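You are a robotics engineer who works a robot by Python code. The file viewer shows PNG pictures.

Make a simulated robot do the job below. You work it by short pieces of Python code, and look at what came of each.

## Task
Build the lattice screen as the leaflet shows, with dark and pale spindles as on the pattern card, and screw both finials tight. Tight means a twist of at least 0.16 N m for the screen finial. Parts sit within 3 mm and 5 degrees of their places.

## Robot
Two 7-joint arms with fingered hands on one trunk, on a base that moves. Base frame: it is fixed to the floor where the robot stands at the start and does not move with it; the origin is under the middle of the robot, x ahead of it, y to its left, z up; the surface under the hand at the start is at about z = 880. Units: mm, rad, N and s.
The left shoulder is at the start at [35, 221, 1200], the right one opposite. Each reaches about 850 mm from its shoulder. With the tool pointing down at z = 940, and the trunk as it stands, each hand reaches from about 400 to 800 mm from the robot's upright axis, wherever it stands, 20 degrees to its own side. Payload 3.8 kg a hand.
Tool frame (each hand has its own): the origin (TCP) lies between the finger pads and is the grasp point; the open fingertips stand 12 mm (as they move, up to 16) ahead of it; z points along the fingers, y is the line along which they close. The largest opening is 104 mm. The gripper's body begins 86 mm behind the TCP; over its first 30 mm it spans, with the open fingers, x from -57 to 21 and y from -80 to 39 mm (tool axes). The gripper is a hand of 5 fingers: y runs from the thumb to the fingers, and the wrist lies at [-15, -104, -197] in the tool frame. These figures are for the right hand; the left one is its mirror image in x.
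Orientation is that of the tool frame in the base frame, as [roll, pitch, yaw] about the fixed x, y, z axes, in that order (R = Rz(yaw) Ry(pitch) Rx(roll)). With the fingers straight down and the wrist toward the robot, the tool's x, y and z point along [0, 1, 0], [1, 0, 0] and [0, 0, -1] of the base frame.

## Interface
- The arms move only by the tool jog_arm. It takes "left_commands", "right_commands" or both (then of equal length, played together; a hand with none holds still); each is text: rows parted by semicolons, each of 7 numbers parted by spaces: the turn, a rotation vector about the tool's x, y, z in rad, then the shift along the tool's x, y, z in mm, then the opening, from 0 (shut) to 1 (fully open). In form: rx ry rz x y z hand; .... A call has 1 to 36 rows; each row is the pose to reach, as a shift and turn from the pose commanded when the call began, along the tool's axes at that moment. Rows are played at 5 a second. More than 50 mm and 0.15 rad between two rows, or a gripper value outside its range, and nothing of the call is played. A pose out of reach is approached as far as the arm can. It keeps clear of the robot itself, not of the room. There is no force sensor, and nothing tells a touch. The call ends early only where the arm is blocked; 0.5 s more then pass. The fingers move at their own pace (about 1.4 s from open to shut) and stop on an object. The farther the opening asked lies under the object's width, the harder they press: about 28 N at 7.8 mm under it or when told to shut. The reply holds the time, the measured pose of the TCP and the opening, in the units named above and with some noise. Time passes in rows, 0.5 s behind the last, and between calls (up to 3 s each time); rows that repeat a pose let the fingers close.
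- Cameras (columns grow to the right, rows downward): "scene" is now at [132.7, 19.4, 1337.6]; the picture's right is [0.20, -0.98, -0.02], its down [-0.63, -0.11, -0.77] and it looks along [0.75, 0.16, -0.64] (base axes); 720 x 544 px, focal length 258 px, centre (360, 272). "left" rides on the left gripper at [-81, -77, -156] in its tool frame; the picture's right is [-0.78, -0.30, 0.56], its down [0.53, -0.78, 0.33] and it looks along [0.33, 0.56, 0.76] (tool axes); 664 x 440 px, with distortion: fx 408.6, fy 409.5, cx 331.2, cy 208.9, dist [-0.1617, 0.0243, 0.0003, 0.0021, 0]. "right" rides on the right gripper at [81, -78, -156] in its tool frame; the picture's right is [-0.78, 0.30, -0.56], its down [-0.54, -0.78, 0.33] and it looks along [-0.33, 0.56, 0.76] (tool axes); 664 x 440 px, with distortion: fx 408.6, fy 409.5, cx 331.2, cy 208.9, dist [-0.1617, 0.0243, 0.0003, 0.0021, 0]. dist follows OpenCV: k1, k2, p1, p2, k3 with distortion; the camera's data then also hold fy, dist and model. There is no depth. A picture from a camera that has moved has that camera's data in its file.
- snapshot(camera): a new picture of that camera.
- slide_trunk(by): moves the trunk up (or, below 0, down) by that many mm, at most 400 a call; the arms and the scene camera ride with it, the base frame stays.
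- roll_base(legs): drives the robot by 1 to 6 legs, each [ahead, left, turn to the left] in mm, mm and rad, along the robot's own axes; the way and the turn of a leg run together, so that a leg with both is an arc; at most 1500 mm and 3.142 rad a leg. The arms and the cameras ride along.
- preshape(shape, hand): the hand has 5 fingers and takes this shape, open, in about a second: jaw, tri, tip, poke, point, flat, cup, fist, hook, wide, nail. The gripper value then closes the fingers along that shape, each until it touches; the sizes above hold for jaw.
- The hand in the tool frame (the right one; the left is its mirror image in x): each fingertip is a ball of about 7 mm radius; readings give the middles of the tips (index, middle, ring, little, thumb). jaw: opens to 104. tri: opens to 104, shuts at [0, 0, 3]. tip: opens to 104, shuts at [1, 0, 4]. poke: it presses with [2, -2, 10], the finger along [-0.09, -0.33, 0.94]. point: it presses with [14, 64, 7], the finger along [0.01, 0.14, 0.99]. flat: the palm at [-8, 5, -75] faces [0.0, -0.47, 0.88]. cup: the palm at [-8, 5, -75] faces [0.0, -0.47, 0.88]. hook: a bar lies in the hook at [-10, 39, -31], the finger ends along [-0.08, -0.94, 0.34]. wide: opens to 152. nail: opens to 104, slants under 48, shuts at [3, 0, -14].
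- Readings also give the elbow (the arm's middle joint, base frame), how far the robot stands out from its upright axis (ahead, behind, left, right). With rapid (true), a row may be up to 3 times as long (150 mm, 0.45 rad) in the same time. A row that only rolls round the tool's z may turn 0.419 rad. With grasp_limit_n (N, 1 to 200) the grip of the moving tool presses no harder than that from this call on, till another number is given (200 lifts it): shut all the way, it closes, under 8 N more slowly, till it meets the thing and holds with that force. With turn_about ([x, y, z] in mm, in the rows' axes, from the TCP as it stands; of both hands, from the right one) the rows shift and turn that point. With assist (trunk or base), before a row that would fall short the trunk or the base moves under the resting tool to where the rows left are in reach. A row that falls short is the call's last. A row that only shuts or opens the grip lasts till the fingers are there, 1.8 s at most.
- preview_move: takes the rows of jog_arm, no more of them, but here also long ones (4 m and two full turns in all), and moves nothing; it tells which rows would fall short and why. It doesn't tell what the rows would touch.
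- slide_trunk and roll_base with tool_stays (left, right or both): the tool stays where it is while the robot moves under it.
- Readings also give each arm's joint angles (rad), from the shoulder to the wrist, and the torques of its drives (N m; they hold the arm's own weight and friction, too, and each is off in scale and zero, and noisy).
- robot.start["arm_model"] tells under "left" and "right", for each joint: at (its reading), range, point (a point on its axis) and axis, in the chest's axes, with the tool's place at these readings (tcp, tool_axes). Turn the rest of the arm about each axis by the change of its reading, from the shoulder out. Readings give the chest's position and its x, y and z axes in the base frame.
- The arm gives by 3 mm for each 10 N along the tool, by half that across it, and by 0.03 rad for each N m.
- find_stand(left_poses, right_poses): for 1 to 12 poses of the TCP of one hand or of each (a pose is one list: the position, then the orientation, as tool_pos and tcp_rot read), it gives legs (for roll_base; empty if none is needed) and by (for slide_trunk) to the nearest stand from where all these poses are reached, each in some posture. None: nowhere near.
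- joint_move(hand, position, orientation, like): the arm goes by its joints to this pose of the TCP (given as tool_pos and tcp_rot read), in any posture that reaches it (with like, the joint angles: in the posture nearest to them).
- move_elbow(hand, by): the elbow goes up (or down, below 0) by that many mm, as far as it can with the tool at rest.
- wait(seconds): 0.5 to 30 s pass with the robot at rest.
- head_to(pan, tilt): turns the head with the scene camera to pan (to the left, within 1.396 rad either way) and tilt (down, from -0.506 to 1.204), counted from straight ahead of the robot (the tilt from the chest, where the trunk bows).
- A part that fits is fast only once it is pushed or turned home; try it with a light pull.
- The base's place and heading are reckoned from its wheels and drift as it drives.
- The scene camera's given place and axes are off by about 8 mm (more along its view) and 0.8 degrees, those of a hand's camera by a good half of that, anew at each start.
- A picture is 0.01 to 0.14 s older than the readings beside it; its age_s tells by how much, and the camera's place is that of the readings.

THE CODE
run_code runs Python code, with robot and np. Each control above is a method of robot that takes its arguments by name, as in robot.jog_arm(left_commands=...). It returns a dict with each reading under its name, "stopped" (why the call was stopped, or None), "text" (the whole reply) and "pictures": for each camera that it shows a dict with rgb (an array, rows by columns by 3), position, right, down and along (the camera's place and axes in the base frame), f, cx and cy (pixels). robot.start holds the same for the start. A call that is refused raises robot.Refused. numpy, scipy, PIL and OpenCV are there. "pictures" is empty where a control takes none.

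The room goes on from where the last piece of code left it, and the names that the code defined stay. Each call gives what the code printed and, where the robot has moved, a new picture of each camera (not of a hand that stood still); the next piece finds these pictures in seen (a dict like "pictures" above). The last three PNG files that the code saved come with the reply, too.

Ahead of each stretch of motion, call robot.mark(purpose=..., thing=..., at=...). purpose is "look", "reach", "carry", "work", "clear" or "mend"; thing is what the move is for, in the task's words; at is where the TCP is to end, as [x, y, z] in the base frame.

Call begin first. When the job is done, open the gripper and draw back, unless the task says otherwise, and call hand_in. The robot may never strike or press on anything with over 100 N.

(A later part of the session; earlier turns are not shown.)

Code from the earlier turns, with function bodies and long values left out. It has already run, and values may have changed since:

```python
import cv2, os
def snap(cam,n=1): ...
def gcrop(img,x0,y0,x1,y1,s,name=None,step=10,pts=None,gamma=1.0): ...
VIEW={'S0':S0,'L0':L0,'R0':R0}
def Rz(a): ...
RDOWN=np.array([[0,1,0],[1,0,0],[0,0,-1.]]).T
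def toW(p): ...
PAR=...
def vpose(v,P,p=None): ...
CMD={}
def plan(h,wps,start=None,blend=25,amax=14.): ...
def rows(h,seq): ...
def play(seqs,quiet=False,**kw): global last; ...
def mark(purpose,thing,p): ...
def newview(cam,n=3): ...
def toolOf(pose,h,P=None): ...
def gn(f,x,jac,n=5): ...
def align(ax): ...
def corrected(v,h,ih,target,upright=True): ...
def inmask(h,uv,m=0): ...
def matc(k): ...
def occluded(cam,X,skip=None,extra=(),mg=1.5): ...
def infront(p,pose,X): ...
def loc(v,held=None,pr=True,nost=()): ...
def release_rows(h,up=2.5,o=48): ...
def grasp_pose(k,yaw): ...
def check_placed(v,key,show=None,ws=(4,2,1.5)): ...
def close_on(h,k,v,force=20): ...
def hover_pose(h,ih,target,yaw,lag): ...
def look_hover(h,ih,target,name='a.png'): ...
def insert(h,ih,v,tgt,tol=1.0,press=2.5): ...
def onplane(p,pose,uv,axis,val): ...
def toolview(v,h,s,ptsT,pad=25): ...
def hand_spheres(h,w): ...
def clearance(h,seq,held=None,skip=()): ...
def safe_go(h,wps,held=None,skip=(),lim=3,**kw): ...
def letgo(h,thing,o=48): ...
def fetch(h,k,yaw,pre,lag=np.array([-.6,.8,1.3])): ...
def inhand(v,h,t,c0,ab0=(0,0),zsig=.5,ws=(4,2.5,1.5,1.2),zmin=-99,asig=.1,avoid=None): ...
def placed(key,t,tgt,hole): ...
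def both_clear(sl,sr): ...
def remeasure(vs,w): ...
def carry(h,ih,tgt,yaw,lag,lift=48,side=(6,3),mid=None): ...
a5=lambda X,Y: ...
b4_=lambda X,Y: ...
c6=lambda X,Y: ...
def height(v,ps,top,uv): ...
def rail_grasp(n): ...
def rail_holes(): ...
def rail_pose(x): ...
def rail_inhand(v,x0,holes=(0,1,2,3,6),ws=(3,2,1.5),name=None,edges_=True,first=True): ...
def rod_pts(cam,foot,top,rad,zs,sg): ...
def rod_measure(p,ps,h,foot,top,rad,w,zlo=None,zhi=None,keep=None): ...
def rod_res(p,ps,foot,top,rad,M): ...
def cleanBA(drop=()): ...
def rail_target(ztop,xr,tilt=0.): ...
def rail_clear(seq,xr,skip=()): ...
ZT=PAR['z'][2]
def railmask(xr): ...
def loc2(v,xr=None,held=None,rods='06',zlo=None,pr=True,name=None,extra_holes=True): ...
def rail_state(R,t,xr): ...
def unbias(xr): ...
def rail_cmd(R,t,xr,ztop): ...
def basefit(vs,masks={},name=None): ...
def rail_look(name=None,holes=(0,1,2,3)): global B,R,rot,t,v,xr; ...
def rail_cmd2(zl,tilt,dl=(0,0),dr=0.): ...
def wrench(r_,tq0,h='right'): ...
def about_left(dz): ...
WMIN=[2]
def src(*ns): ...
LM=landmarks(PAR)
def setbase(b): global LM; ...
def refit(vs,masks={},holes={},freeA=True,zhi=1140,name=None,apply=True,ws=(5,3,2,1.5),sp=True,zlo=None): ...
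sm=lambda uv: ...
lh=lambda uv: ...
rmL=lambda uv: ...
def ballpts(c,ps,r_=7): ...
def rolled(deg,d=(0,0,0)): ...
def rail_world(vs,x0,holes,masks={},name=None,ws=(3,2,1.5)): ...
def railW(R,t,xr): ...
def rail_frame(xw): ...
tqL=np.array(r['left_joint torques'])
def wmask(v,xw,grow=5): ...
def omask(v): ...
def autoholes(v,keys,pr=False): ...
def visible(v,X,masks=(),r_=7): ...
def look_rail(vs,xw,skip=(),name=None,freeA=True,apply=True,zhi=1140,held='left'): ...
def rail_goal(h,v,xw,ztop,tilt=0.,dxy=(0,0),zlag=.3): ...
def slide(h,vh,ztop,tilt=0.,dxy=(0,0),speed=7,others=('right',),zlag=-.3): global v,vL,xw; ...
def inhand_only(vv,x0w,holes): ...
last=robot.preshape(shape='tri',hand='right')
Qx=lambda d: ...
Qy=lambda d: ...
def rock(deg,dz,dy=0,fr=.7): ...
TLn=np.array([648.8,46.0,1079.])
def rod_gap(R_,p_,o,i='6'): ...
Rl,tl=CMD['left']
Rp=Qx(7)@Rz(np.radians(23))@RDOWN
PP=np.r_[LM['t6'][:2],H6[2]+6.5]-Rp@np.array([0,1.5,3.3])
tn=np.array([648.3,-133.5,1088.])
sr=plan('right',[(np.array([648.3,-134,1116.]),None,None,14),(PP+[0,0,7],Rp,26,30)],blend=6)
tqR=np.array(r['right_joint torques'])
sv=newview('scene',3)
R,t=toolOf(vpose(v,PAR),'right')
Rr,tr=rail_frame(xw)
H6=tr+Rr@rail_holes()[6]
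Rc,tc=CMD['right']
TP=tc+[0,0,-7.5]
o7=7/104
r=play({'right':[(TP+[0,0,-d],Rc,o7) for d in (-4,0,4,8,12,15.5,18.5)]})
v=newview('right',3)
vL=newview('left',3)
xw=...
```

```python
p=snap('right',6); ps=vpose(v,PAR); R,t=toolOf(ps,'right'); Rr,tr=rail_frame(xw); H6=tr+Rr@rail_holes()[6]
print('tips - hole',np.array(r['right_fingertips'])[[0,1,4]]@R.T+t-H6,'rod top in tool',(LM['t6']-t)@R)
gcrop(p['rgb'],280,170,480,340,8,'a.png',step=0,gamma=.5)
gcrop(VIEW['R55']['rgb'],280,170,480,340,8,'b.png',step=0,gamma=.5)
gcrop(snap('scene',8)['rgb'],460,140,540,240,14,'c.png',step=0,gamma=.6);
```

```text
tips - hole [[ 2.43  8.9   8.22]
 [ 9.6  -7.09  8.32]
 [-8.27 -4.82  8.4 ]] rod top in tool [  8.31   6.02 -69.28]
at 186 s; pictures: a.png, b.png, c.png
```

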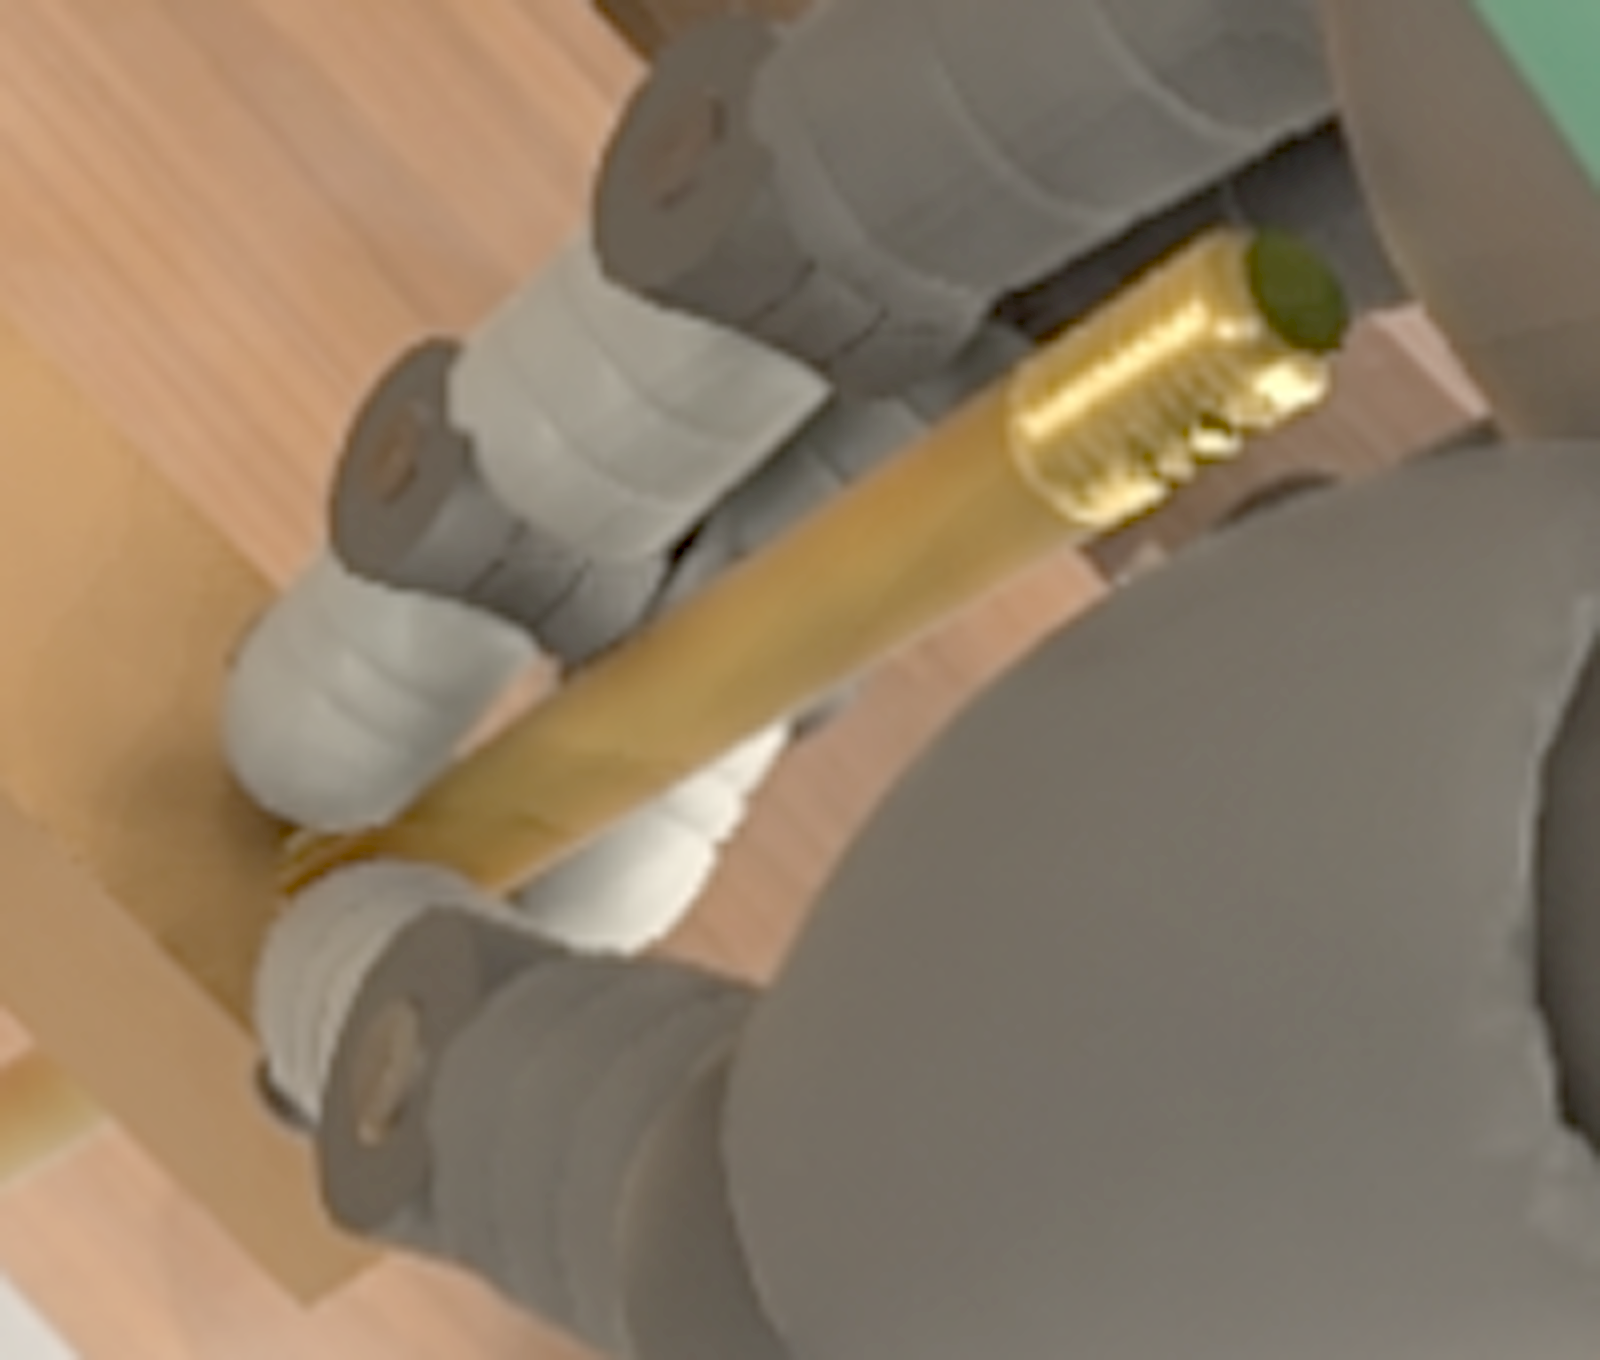

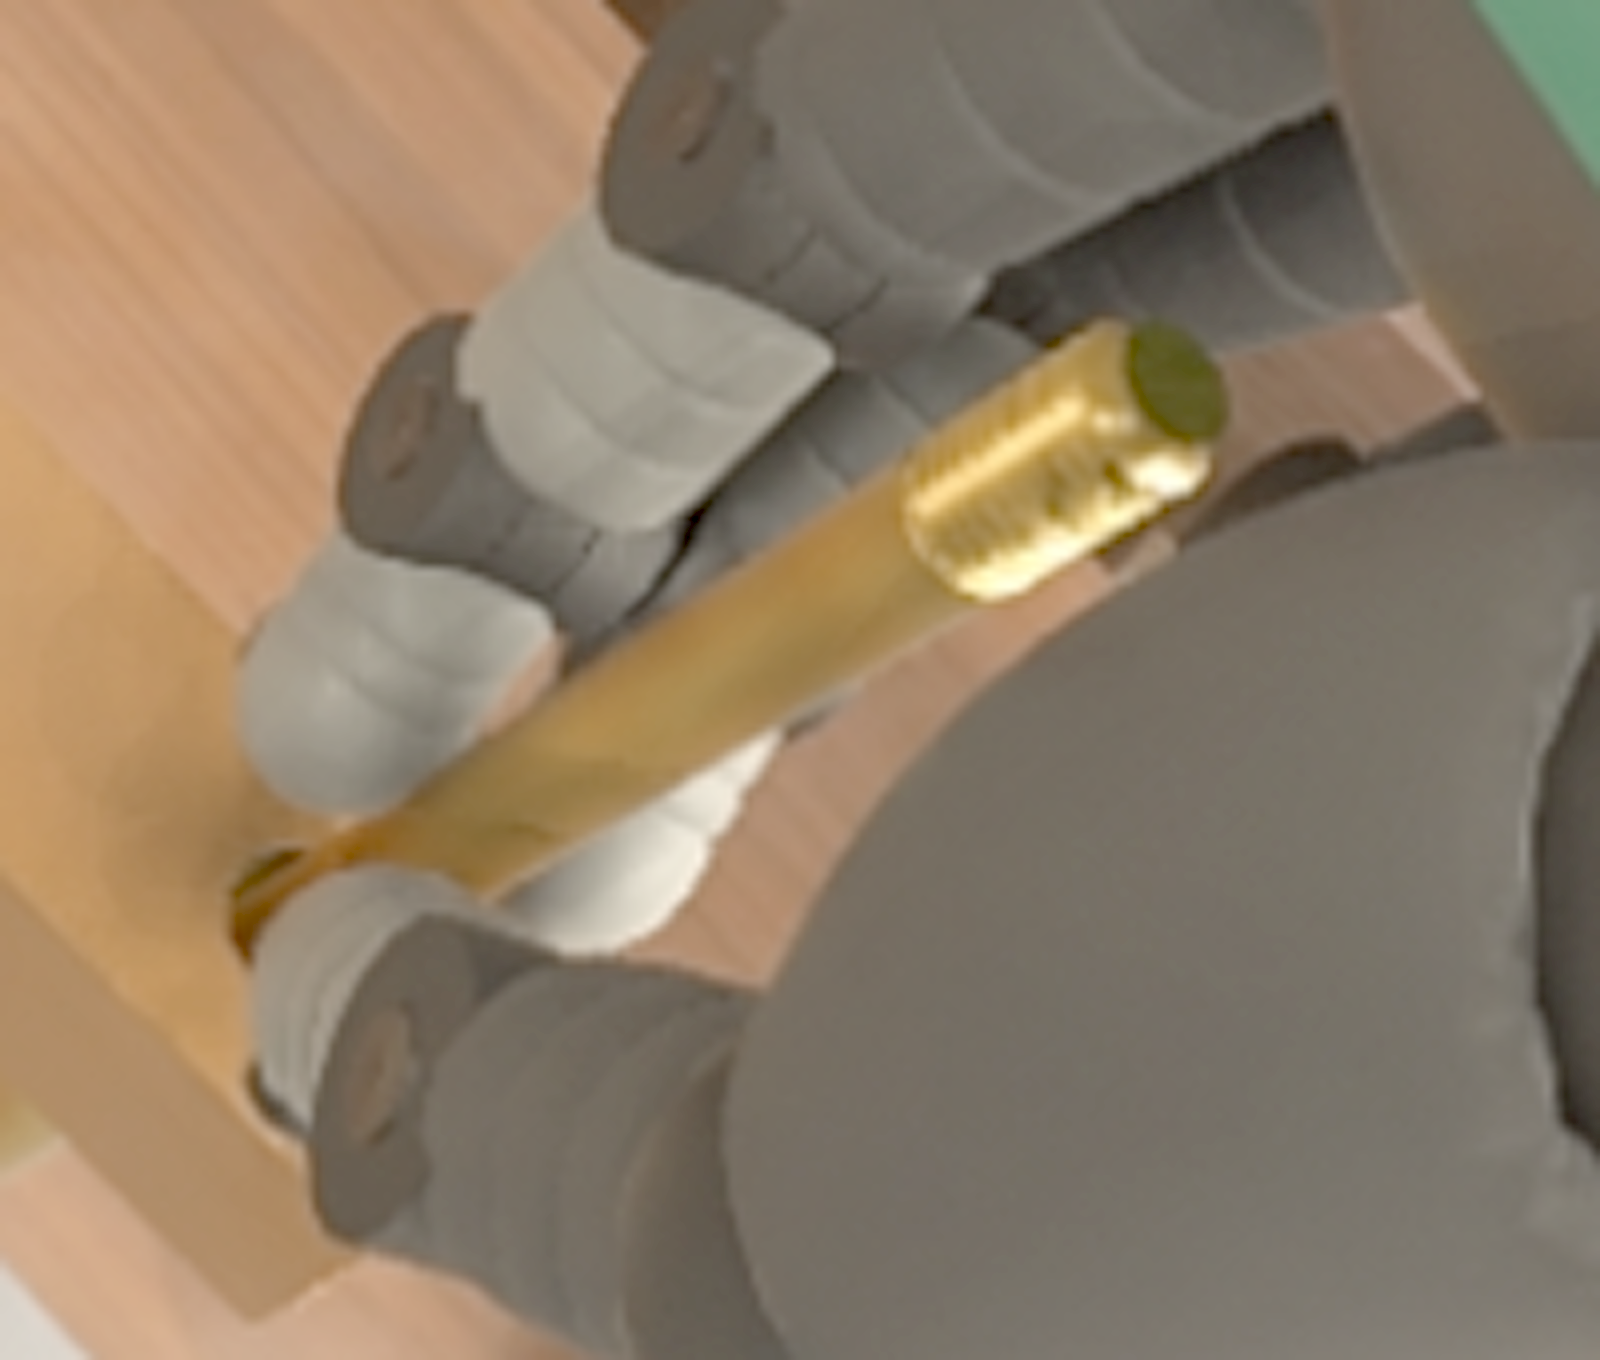

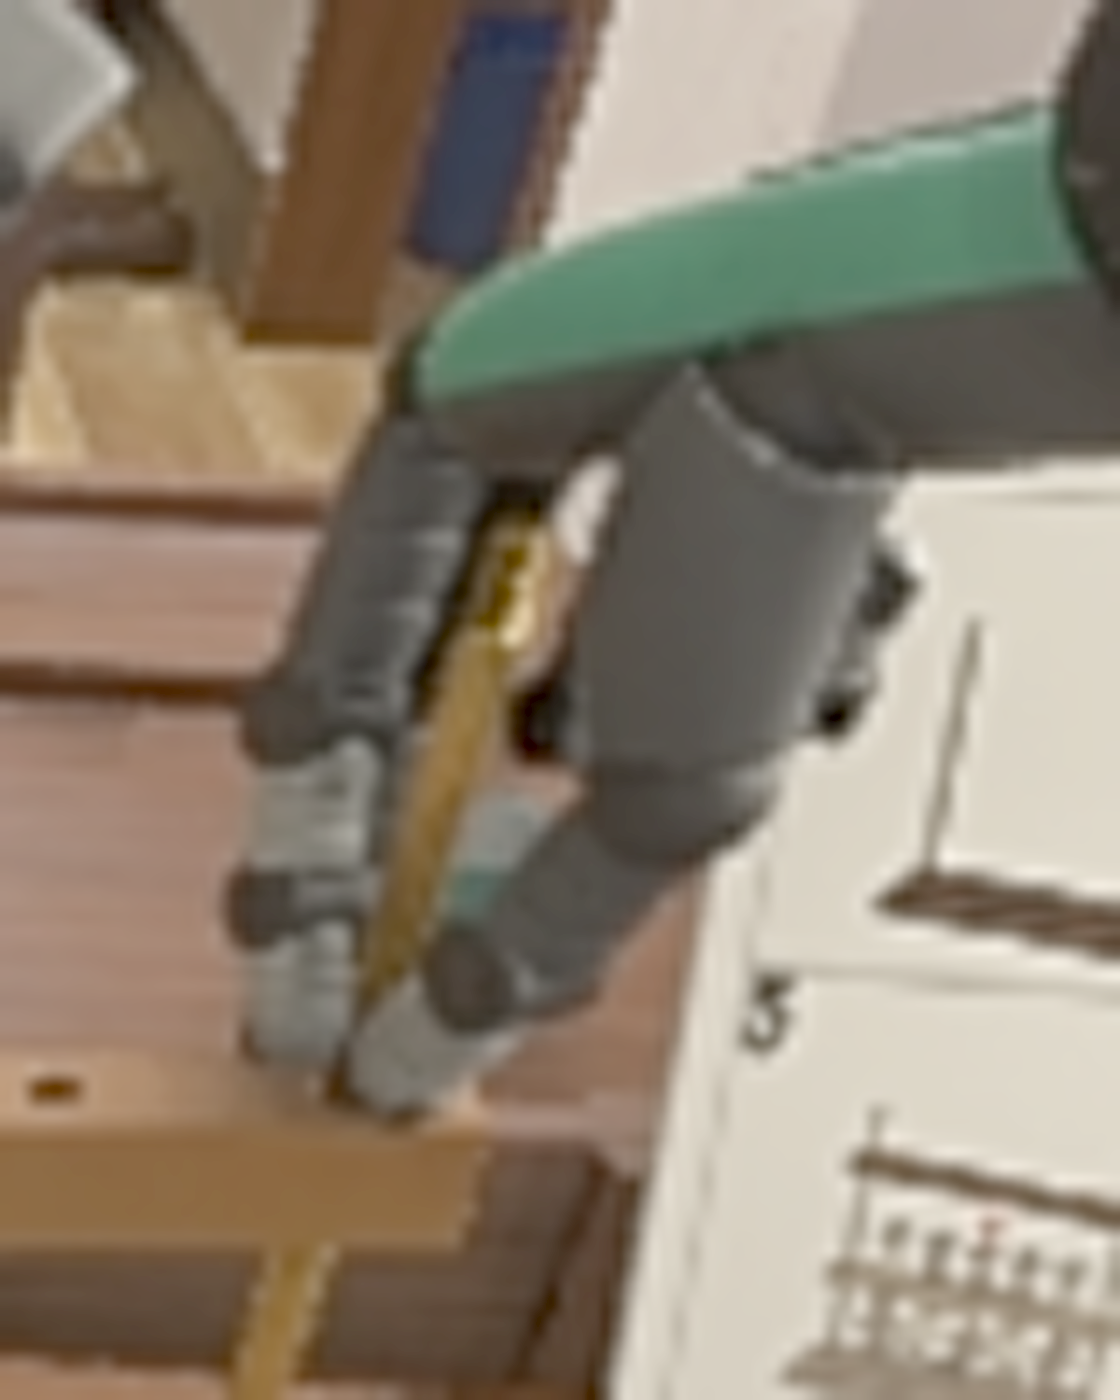

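```python
Rc,tc=CMD['right']; Rl,tl=CMD['left']; TR5=(Rc,tc,Rl,tl)
def rock2(deg,dz=0,dy=0,fl=1.6):
    Rc,tc,Rl,tl=TR5; pl=tl+Rl@np.array([0,1,3.]); pr=tc+Rc@np.array([0,1,6.])
    return (pl+Qy(deg*fl)@(tl-pl)+[0,dy,0],Qy(deg*fl)@Rl,0),(pr+Qy(deg)@(tc-pr)+[0,dy*.4,-dz],Qy(deg)@Rc,o7)
W_=[rock2(a_,d,y) for a_,d,y in ((1.5,0,-2),(3,0,-4),(4,0,-5),(1.5,0,-5),(-1.5,0,-5),(-3,0,-5))]
print(robot.preview_move(right_commands=rows('right',[w[1] for w in W_]),left_commands=rows('left',[w[0] for w in W_]))['text'][:150])
r=play({'left':[w[0] for w in W_],'right':[w[1] for w in W_]}); wrench(r,tqR); wrench(r,tqL,'left'); print(r['right_fingertips'])
v=newview('right',3); vL=newview('left',3)
xw=look_rail([v,vL],np.r_[649,-6,1091,np.radians([-4.4,0,0])] if r['right_tool_pos'][2]>1108 else np.r_[649,-6,1088,np.radians([-2,0,0])],skip=(0,6),held='left')
```

```text
every row is in reach
left fingertips at the last pose, as now bent (base frame): [[711.0, 126.0, 1076.0], [705.0, 142.0, 1076.0], [672.0, 146.0, 1144
left at [ 646.08   44.84 1080.3 ] err [-2.47  3.84  1.4 ] rot [0.22 0.44 0.74] w 17.4 q [ 1.48  0.35 -1.12  1.37  0.72 -1.44  0.89]
right at [ 645.91 -135.04 1112.4 ] err [-1.78  1.59 19.76] rot [ 0.1  -0.47 -0.06] w 7.6 q [ 1.84  0.69 -1.58  1.34 -1.58  0.96 -2.83]
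hand exerts F [ 11.49   5.41 -33.21] M [0.32 0.34 0.32] sd [1.46 0.92 0.84 0.19 0.26 0.16]
hand exerts F [-5.05 -4.13  1.2 ] M [ 0.04  0.13 -0.09] sd [1.34 1.   0.88 0.18 0.25 0.15]
[[8.1, 7.2, 3.5], [-9.3, 7.7, 1.5], [-25.5, -6.2, -59.4], [-36.0, -8.2, -64.7], [-0.3, -7.9, 1.4]]
base [648.29  -6.39] -89.55 change [-0.13 -0.93] 0.14 sd [0.63 0.61] 0.09 | A [578.83  79.38] -90.19
   R57 [-0.03  0.03 -0.07] [-0.2   0.47  0.63] [('0', 49, 0.08), ('6', 85, 0.23)]
   L44 [ 0.   -0.01  0.03] [-0.38  0.15 -0.09] [('0', 38, 0.1)]
   holes {'R57': (['A4', 'A5', 'A6'], [3, 4, 5]), 'L44': (['A5', 'A6'], [3, 4, 5])}
['R57', 'L44'] rail top [ 647.87   -6.19 1090.86] rot [-4.6  -0.73  0.07] sd [0.1  0.04 0.16] [0.18 0.14 0.11] 
   mouths: left [  -0.25   -1.82 -120.72] right [  -0.08   -0.99 -100.17] hole px [-0.2  0.3 -0.2  0.3 -0.3  0.3 -0.1 -0.3 -0.3 -0.3 -0.4 -0.4]
   right tool [ 646.93 -135.48 1111.36] -cmd [-0.76  1.15 18.72] rot-cmd [ 0.05 -0.67 -0.02]
   left tool [ 646.08   44.56 1080.07] -cmd [-2.47  3.56  1.17] rot-cmd [0.16 0.33 0.73] rail in hand [-50.8    2.24 -10.45] [ 5.47 -4.44  0.02]
at 188 s; pictures: scene, left
```

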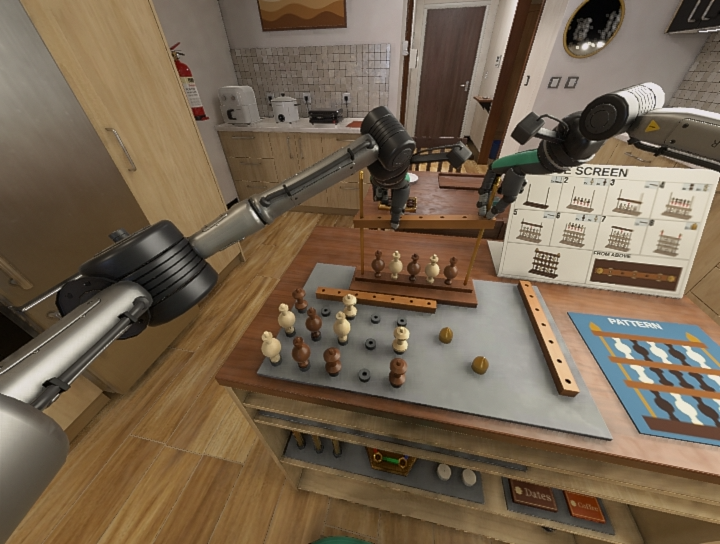

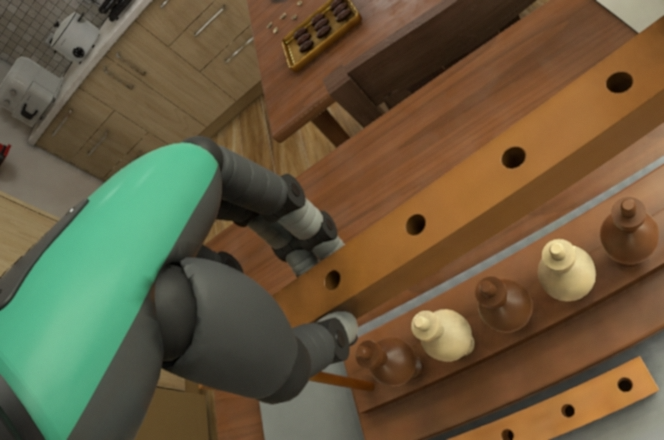

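```python
Rc,tc=CMD['right']; Rl,tl=CMD['left']
Rp2=Qy(6)@Qx(5)@Rz(np.radians(21))@RDOWN; base_=np.r_[LM['t6'][:2],1101.6+6.5]; P2=base_-Rp2@np.array([0,2.2,3.3]); print(P2,'rod top in tool',(LM['t6']-P2)@Rp2)
print('tips',np.array([[8.5,7.4,3.3],[-9,7.4,2.5],[0,-8,2]])@Rp2.T+P2-base_)
Rl2=Qy(-3)@TR5[2]; sl=[(TLn*.5+tl*.5,Rl,0),(TLn+[-.3,0,0],Rl2,0)]
Rm=Qy(1.5)@Qx(6)@Rz(np.radians(22))@RDOWN
sr=[(tc+[0,0,8],Rc,o7),(tc+[0,1,17],Rc,o7),(P2+[0,0,3],Rm,o7),(P2+[0,0,3],Rp2,o7)]+[(P2+[0,0,-d],Rp2,o7) for d in (1,5,9,13,17,20)]
both_clear(sl,sr); pv_=robot.preview_move(right_commands=rows('right',sr),left_commands=rows('left',sl+[sl[-1]]*8))['text']; print(pv_[:150]); assert 'every row' in pv_
r=play({'left':sl,'right':sr}); wrench(r,tqR); wrench(r,tqL,'left'); print(r['right_fingertips'])
v=newview('right',3); vL=newview('left',3)
xw=look_rail([v,vL],np.r_[649,-6,1091,np.radians([-4.4,0,0])] if r['right_tool_pos'][2]>1106 else np.r_[649,-6,1088,np.radians([-2,0,0])],skip=(0,6),held='left')
R,t=toolOf(vpose(v,PAR),'right'); Rr,tr=rail_frame(xw); H6=tr+Rr@rail_holes()[6]
print('tips - hole',np.array(r['right_fingertips'])[[0,1,4]]@R.T+t-H6,'rod top in tool',(LM['t6']-t)@R)
gcrop(VIEW[v]['rgb'],280,170,480,340,6,'a.png',step=0,gamma=.5);
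```

```text
[ 647.6  -135.38 1111.52] rod top in tool [  8.67  -2.67 -69.3 ]
tips [[ 1.89  9.76  0.66]
 [ 8.06 -6.58 -0.62]
 [-9.37 -3.75  1.97]]
hands apart [12. 17. 17. 18. 15. 12. 10.  8.  6.  4.]
every row is in reach
left fingertips at the last pose, as now bent (base frame): [[709.0, 130.0, 1076.0], [703.0, 145.0, 1076.0], [672.0, 152.0, 1144
left at [ 646.86   47.97 1079.3 ] err [-1.64  1.97  0.3 ] rot [-0.06  0.24  0.16] w 17.5 q [ 1.48  0.35 -1.11  1.35  0.75 -1.44  0.86]
right at [ 648.23 -134.01 1111.4 ] err [ 0.63  1.37 19.88] rot [ 0.68 -1.41  0.25] w 8.3 q [ 1.85  0.57 -1.57  1.15 -1.49  1.12 -2.88]
hand exerts F [  2.36   2.94 -36.11] M [0.48 0.31 0.17] sd [1.39 0.86 0.88 0.19 0.27 0.13]
hand exerts F [-3.2   0.85  0.86] M [ 0.01 -0.07  0.11] sd [1.34 0.98 0.88 0.18 0.26 0.14]
[[8.3, 10.1, 4.1], [-9.1, 6.9, 1.2], [-25.4, -7.0, -54.8], [-35.8, -8.7, -61.2], [-0.5, -13.0, 4.3]]
base [648.18  -5.52] -89.65 change [-0.11  0.87] -0.1 sd [0.33 0.29] 0.08 | A [578.88  80.18] -90.19
   R58 [-0.03  0.02 -0.02] [-0.65  0.04  0.57] [('0', 31, 0.09), ('6', 81, 0.25)]
   L45 [ 0.01  0.03 -0.02] [ 0.55 -0.14 -0.16] [('0', 34, 0.16)]
   holes {'R58': (['A4', 'A5', 'A6', 'C0'], [3, 4, 5]), 'L45': (['A5', 'A6'], [3, 4, 5])}
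['R58', 'L45'] rail top [ 648.1    -5.32 1090.48] rot [-4.4  -0.41  0.15] sd [0.1  0.04 0.18] [0.19 0.14 0.1 ] 
   mouths: left [  -0.23   -1.71 -120.65] right [   0.36   -0.95 -101.03] hole px [-0.1  0.4 -0.2  0.3 -0.5  0.1  0.1 -0.6 -0.1 -0.3 -0.5  0.1]
   right tool [ 649.41 -134.02 1110.68] -cmd [ 1.81  1.36 19.16] rot-cmd [ 0.59 -1.54  0.28]
   left tool [ 646.79   46.89 1080.06] -cmd [-1.71  0.89  1.06] rot-cmd [-0.05  0.13  0.1 ] rail in hand [-52.28   1.96  -9.94] [ 4.16 -3.99 -0.51]
tips - hole [[  6.36  10.59   6.93]
 [  9.79  -6.98   7.86]
 [-12.05  -5.91   6.56]] rod top in tool [  9.07  -2.87 -70.06]
at 190 s; pictures: scene, right, a.png
```

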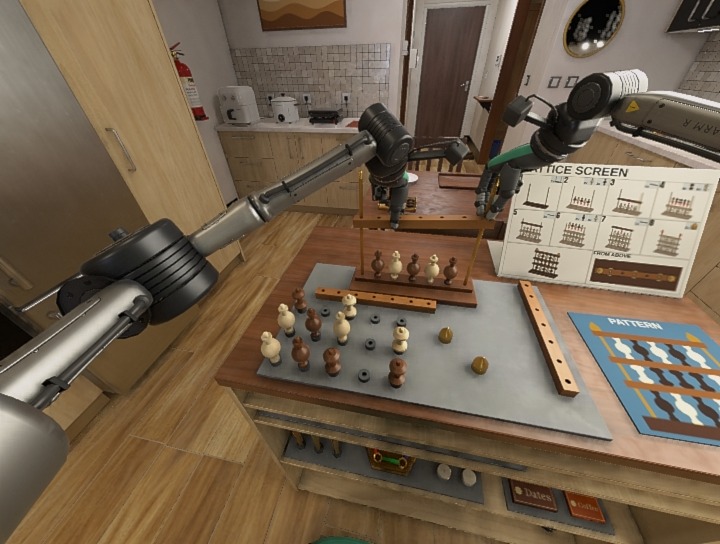

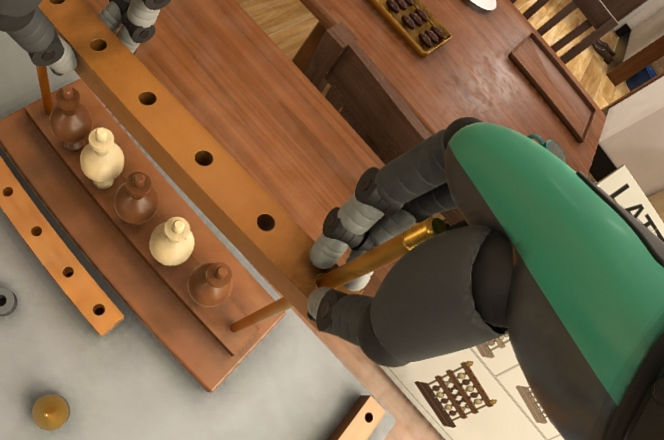

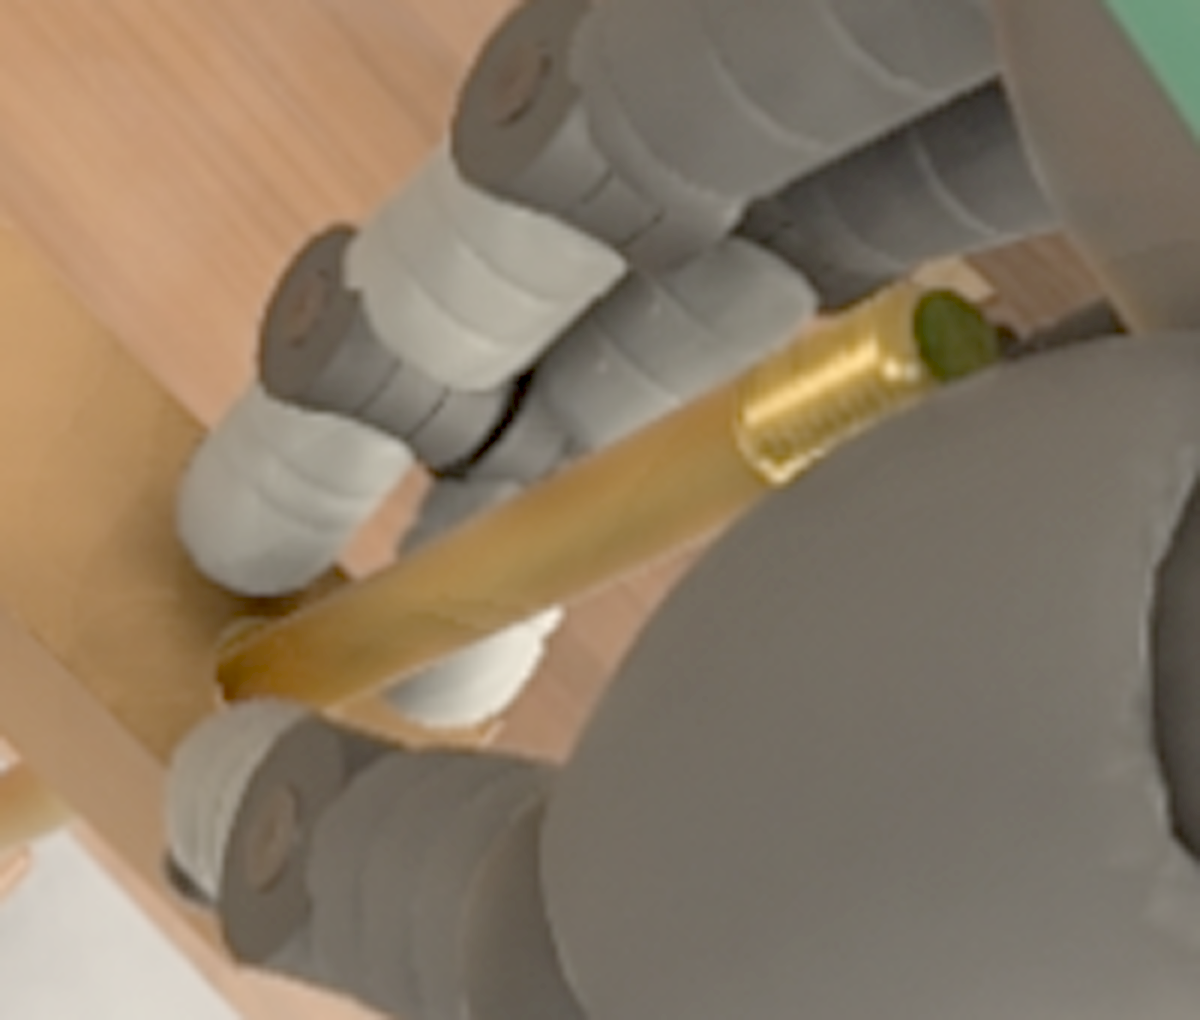

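```python
Rc,tc=CMD['right']; Rl,tl=CMD['left']
Rp3=Qx(6)@Rz(np.radians(23))@RDOWN; rod=np.r_[648.9,-133.8,1101.6+7]; P3=rod-Rp3@np.array([0,1.8,2.5]); print(P3,'rod top in tool',(np.r_[rod[:2],ZT]-P3)@Rp3)
o11=11/104; Rm=Qy(3)@Qx(5.5)@Rz(np.radians(22))@RDOWN
sr=[(tc+[0,0,8],Rc,o7),(tc+[0,0,17],Rc,o7),(P3+[0,0,3],Rm,o11),(P3+[0,0,3],Rp3,o11)]+[(P3+[0,-.03*d,-d],Rp3,o11) for d in (1,6,11,16,20,23,25.5)]
sl=[(tl,Rl,0)]*5+[(tl+np.array([0,-3,-3.])*u,Rl,0) for u in (.3,.6,1)]
r=play({'left':sl,'right':sr}); wrench(r,tqR); wrench(r,tqL,'left'); print(r['right_fingertips'])
def after_press():
    global v,vL,xw,R,t,H6
    v=newview('right',3); vL=newview('left',3)
    xw=look_rail([v,vL],np.r_[649,-6,1091,np.radians([-4.4,0,0])] if last['right_tool_pos'][2]>1108 else np.r_[649,-6,1087,np.radians([-3,0,0])],skip=(0,6),held='left')
    R,t=toolOf(vpose(v,PAR),'right'); Rr,tr=rail_frame(xw); H6=tr+Rr@rail_holes()[6]
    print('tips - hole',np.array(last['right_fingertips'])[[0,1,4]]@R.T+t-H6,'rod top in tool',(LM['t6']-t)@R)
    gcrop(VIEW[v]['rgb'],280,170,480,340,6,'a.png',step=0,gamma=.5)
after_press()
```

```text
[ 647.24 -134.76 1111.01] rod top in tool [  7.     4.77 -69.88]
left at [ 646.     47.13 1079.2 ] err [-2.5   4.13  3.2 ] rot [-0.01 -0.1   0.62] w 18.5 q [ 1.48  0.34 -1.11  1.34  0.74 -1.44  0.87]
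right at [ 646.93 -135.44 1110.7 ] err [-0.31  0.09 25.19] rot [ 0.49 -1.93  0.06] w 10.0 q [ 1.83  0.66 -1.56  1.29 -1.56  1.   -2.86]
hand exerts F [  5.63   5.52 -44.04] M [0.54 0.19 0.17] sd [1.44 0.9  0.85 0.19 0.26 0.15]
hand exerts F [-3.75 -4.47 -3.06] M [-0.06  0.01 -0.01] sd [1.34 0.98 0.88 0.18 0.26 0.14]
[[8.4, 11.0, 4.3], [-8.9, 10.3, 1.6], [-25.4, -7.0, -54.8], [-36.3, -8.3, -62.0], [-0.5, -13.0, 4.3]]
base [648.09  -6.27] -89.58 change [-0.09 -0.75] 0.07 sd [0.64 0.62] 0.09 | A [578.58  79.51] -90.08
   R59 [-0.08  0.04 -0.07] [-0.21  0.96  0.69] [('0', 43, 0.12), ('6', 85, 0.18)]
   L46 [-0.   -0.03  0.02] [-0.27  0.43  0.65] [('0', 33, 0.14)]
   holes {'R59': (['A4', 'A5', 'A6'], [3, 4, 5]), 'L46': (['A5', 'A6'], [3, 4, 5])}
['R59', 'L46'] rail top [ 647.52   -5.98 1091.25] rot [-4.65 -0.59  0.04] sd [0.11 0.05 0.18] [0.2  0.16 0.12] 
   mouths: left [  -0.38   -1.75 -120.43] right [ -0.32  -0.9  -99.69] hole px [-0.4  0.3 -0.5  0.4 -0.5  0.5 -0.2 -0.4 -0.3 -0.4 -0.3 -0.5]
   right tool [ 648.29 -134.4  1110.98] -cmd [ 1.05  1.12 25.47] rot-cmd [ 0.3  -1.98  0.14]
   left tool [ 646.57   45.82 1079.9 ] -cmd [-1.93  2.82  3.9 ] rot-cmd [-0.04 -0.17  0.51] rail in hand [-51.88   1.38 -10.93] [ 4.3  -4.27 -0.07]
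tips - hole [[  6.71  11.52   6.64]
 [ 12.83  -4.86   7.76]
 [-11.78  -5.99   4.07]] rod top in tool [  6.06   6.01 -69.88]
at 193 s; pictures: scene, right, a.png
```

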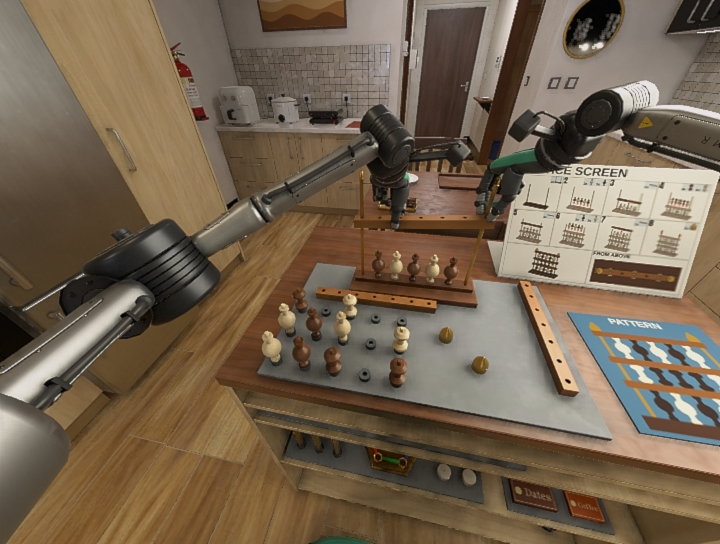

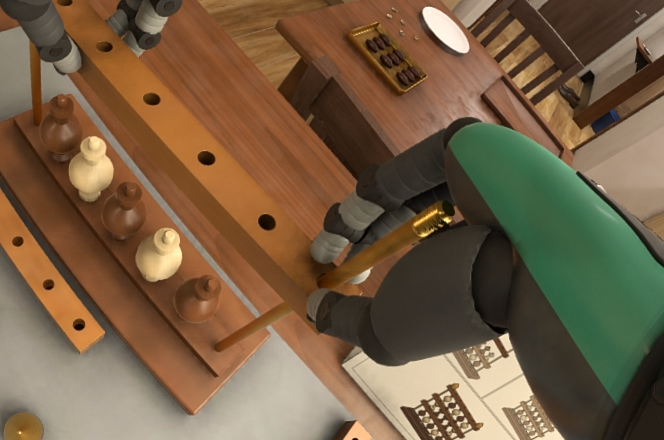

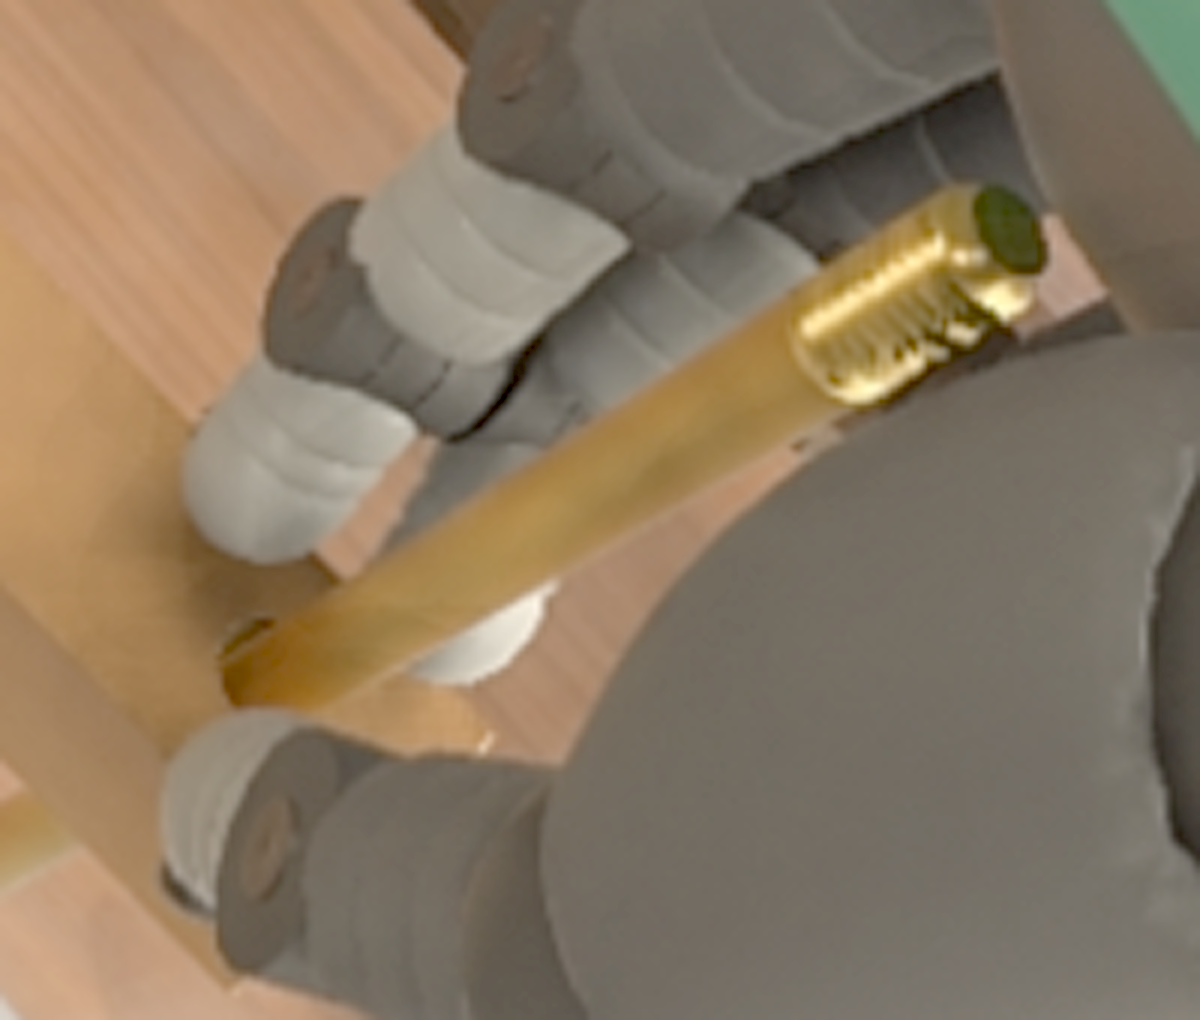

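```python
Rc,tc=CMD['right']; pr=tc+Rc@np.array([0,1,8.])
sr=[(pr+Qy(a_)@(tc-pr)+[-.15*a_,0,0],Qy(a_)@Rc,o11) for a_ in (1.3,2.6,3.9,5.2,6.5,7.5)]
pv_=robot.preview_move(right_commands=rows('right',sr))['text']; assert 'every row' in pv_,pv_
r=play({'right':sr}); wrench(r,tqR); wrench(r,tqL,'left'); print(r['right_fingertips']); after_press()
```

```text
right at [ 649.28 -134.62 1112.8 ] err [ 2.12  0.9  27.23] rot [ 0.31 -2.39  0.02] w 11.0 q [ 1.83  0.56 -1.54  1.11 -1.46  1.13 -2.94]
hand exerts F [  0.43   4.39 -47.61] M [0.9 0.2 0.2] sd [1.39 0.85 0.89 0.19 0.26 0.13]
hand exerts F [-1.85 -4.87 -3.38] M [-0.07  0.02 -0.03] sd [1.34 0.99 0.88 0.18 0.26 0.14]
[[8.4, 11.0, 4.3], [-8.7, 9.4, 1.7], [-25.4, -7.0, -54.8], [-36.3, -8.3, -62.0], [0.0, -14.2, 3.3]]
base [648.14  -5.94] -89.68 change [0.05 0.33] -0.1 sd [0.34 0.28] 0.09 | A [578.91  79.88] -90.14
   R60 [ 0.06  0.03 -0.11] [ 0.6  -0.87  0.61] [('0', 31, 0.11), ('6', 86, 0.19)]
   L47 [ 0.01 -0.04  0.04] [-0.55  0.48  0.94] [('0', 33, 0.05)]
   holes {'R60': (['A3', 'A4', 'A5', 'A6', 'C0'], [3, 4, 5]), 'L47': (['A5', 'A6'], [3, 4, 5])}
['R60', 'L47'] rail top [ 648.08   -5.79 1090.52] rot [-4.57  0.03  0.04] sd [0.09 0.04 0.17] [0.17 0.13 0.09] 
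   mouths: left [  -0.16   -1.85 -120.98] right [   0.02   -1.03 -100.61] hole px [ 0.   0.2 -0.1  0.1 -0.3  0.2  0.3 -0.6 -0.1 -0.2 -0.5  0.2]
   right tool [ 650.58 -133.62 1110.89] -cmd [ 3.42  1.9  25.32] rot-cmd [ 0.21 -2.42  0.  ]
   left tool [ 646.8    46.04 1079.81] -cmd [-1.7   3.04  3.81] rot-cmd [-0.04 -0.09  0.47] rail in hand [-51.91   1.67 -10.26] [ 4.83 -4.2  -0.02]
tips - hole [[  8.24  12.11   6.62]
 [ 13.51  -4.44   6.97]
 [-11.67  -5.48   7.48]] rod top in tool [  9.87  -4.46 -69.67]
at 195 s; pictures: scene, right, a.png
```

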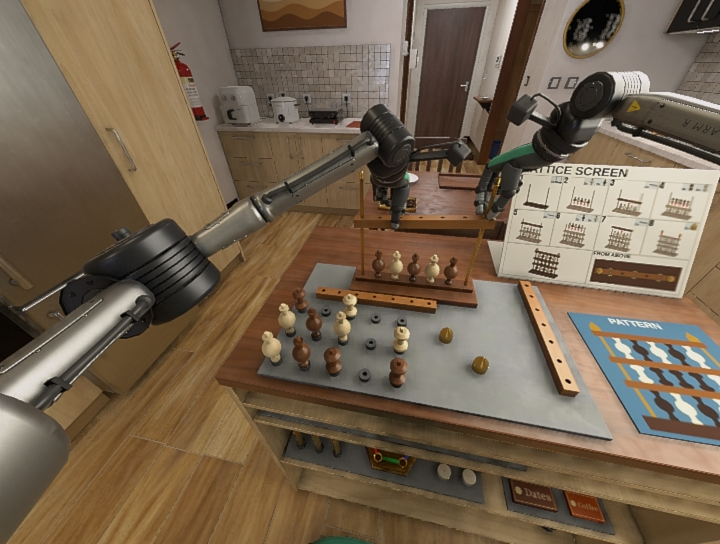

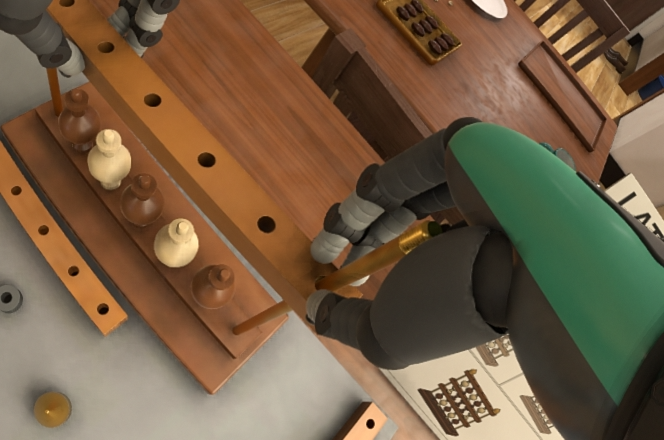

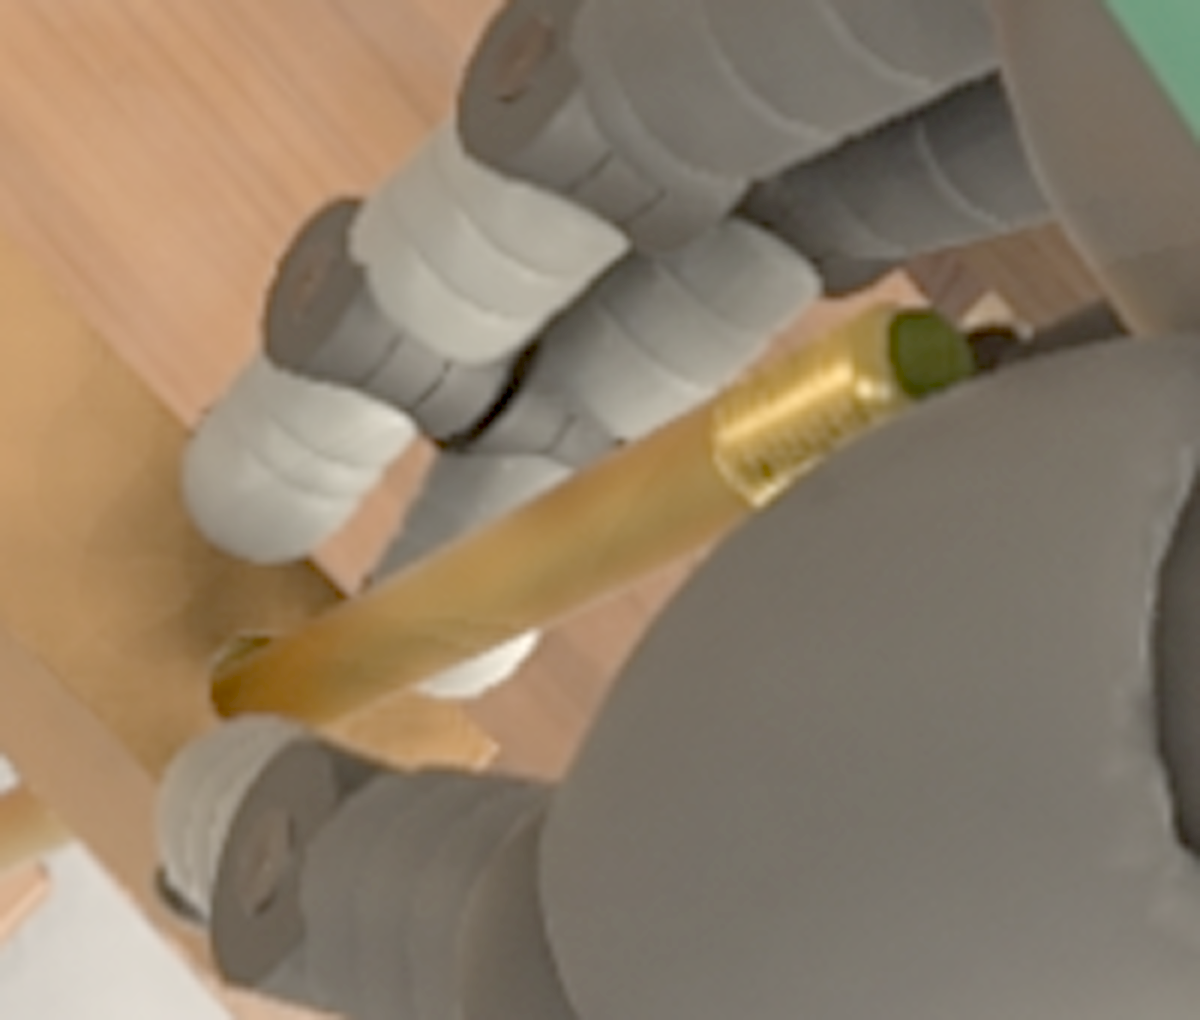

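```python
p0=snap('right',8); l0=snap('left',8)
r=robot.wait(seconds=15); last=r; wrench(r,tqR)
p1=snap('right',8); l1=snap('left',8)
def shift(a_,b_,box):
    x0,y0,x1,y1=box; A_=cv2.cvtColor(a_['rgb'],cv2.COLOR_RGB2GRAY).astype(np.float32); B_=cv2.cvtColor(b_['rgb'],cv2.COLOR_RGB2GRAY).astype(np.float32)
    W=np.eye(2,3,dtype=np.float32); return cv2.findTransformECC(A_[y0:y1,x0:x1],B_[y0:y1,x0:x1],W,cv2.MOTION_TRANSLATION)[1][:,2].round(2)
for n,box in (('rod tip',(395,215,445,245)),('hole5',(245,205,290,245)),('hole3',(135,85,170,118)),('spindle4',(150,212,205,275)),('index',(305,228,345,265))): print(n,shift(p0,p1,box))
for n,box in (('hole5',(595,60,645,105)),('hole3',(395,205,440,245))): print('left',n,shift(l0,l1,box))
```

```text
hand exerts F [  3.12   2.42 -42.25] M [0.59 0.11 0.21] sd [1.39 0.85 0.89 0.19 0.26 0.13]
rod tip [ 7.16 -4.58]
hole5 [ 6.06 -3.57]
hole3 [ 5.35 -3.33]
spindle4 [ 6.2  -3.02]
index [-0.22  4.02]
left hole5 [-4.    1.86]
left hole3 [-2.85  1.84]
at 210 s; pictures: scene
```

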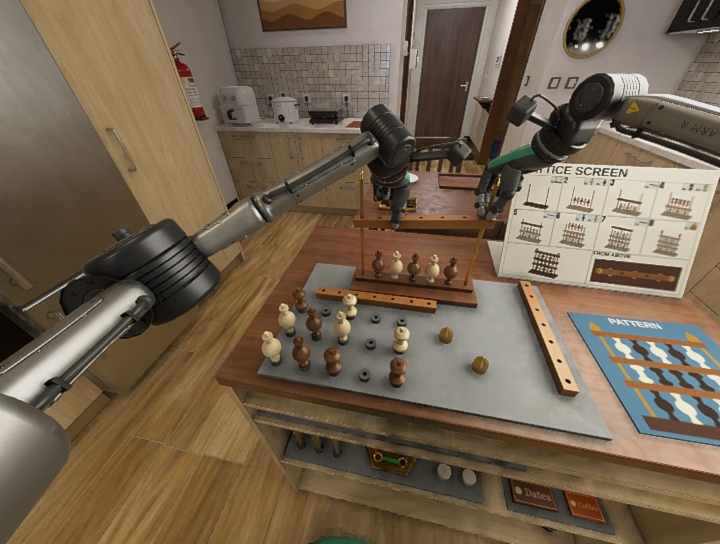

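```python
print(last['right_fingertips'],last['left_fingertips'],toW(np.array(last['right_tool_pos']))); after_press()
gcrop(snap('scene',8)['rgb'],340,140,540,260,8,'b.png',step=0,gamma=.6);
```

```text
[[7.6, 7.6, 1.8], [-9.1, 9.8, 0.0], [-25.5, -5.2, -65.0], [-36.7, -6.2, -71.1], [-0.4, -11.1, 2.0]] [[-6.9, 16.9, 3.8], [10.0, 16.7, 3.0], [24.9, -4.2, -66.3], [36.9, -5.4, -71.4], [2.5, -15.7, 2.1]] [ 647.25 -132.66 1109.9 ]
base [647.95  -5.72] -89.67 change [-0.19  0.22] 0.01 sd [0.33 0.28] 0.08 | A [578.73  80.19] -90.13
   R61 [-0.01 -0.02  0.  ] [-0.85 -0.25  0.61] [('0', 25, 0.09), ('6', 80, 0.2)]
   L48 [ 0.   -0.01 -0.02] [0.31 0.09 0.31] [('0', 35, 0.15)]
   holes {'R61': (['A3', 'A4', 'A5', 'A6', 'C0'], [3, 4, 5]), 'L48': (['A5', 'A6'], [3, 4, 5])}
['R61', 'L48'] rail top [ 647.92   -5.61 1090.65] rot [-4.42 -0.69  0.22] sd [0.09 0.04 0.17] [0.18 0.14 0.1 ] 
   mouths: left [  -0.21   -1.82 -120.55] right [   0.64   -1.05 -100.79] hole px [ 0.   0.4  0.   0.4 -0.2  0.3 -0.1 -0.4 -0.3 -0.2 -0.6 -0. ]
   right tool [ 648.15 -132.84 1108.7 ] -cmd [ 0.99  2.69 23.14] rot-cmd [ 0.48 -1.5   0.05]
   left tool [ 646.93   44.75 1079.69] -cmd [-1.57  1.75  3.69] rot-cmd [-0.03 -0.06  0.33] rail in hand [-50.44   1.53 -10.54] [ 4.08 -4.05 -0.33]
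tips - hole [[  2.98  10.42   7.09]
 [ 11.53  -4.18   6.35]
 [-11.2   -4.16   6.72]] rod top in tool [  9.54  -3.62 -71.96]
at 210 s; pictures: a.png, b.png
```

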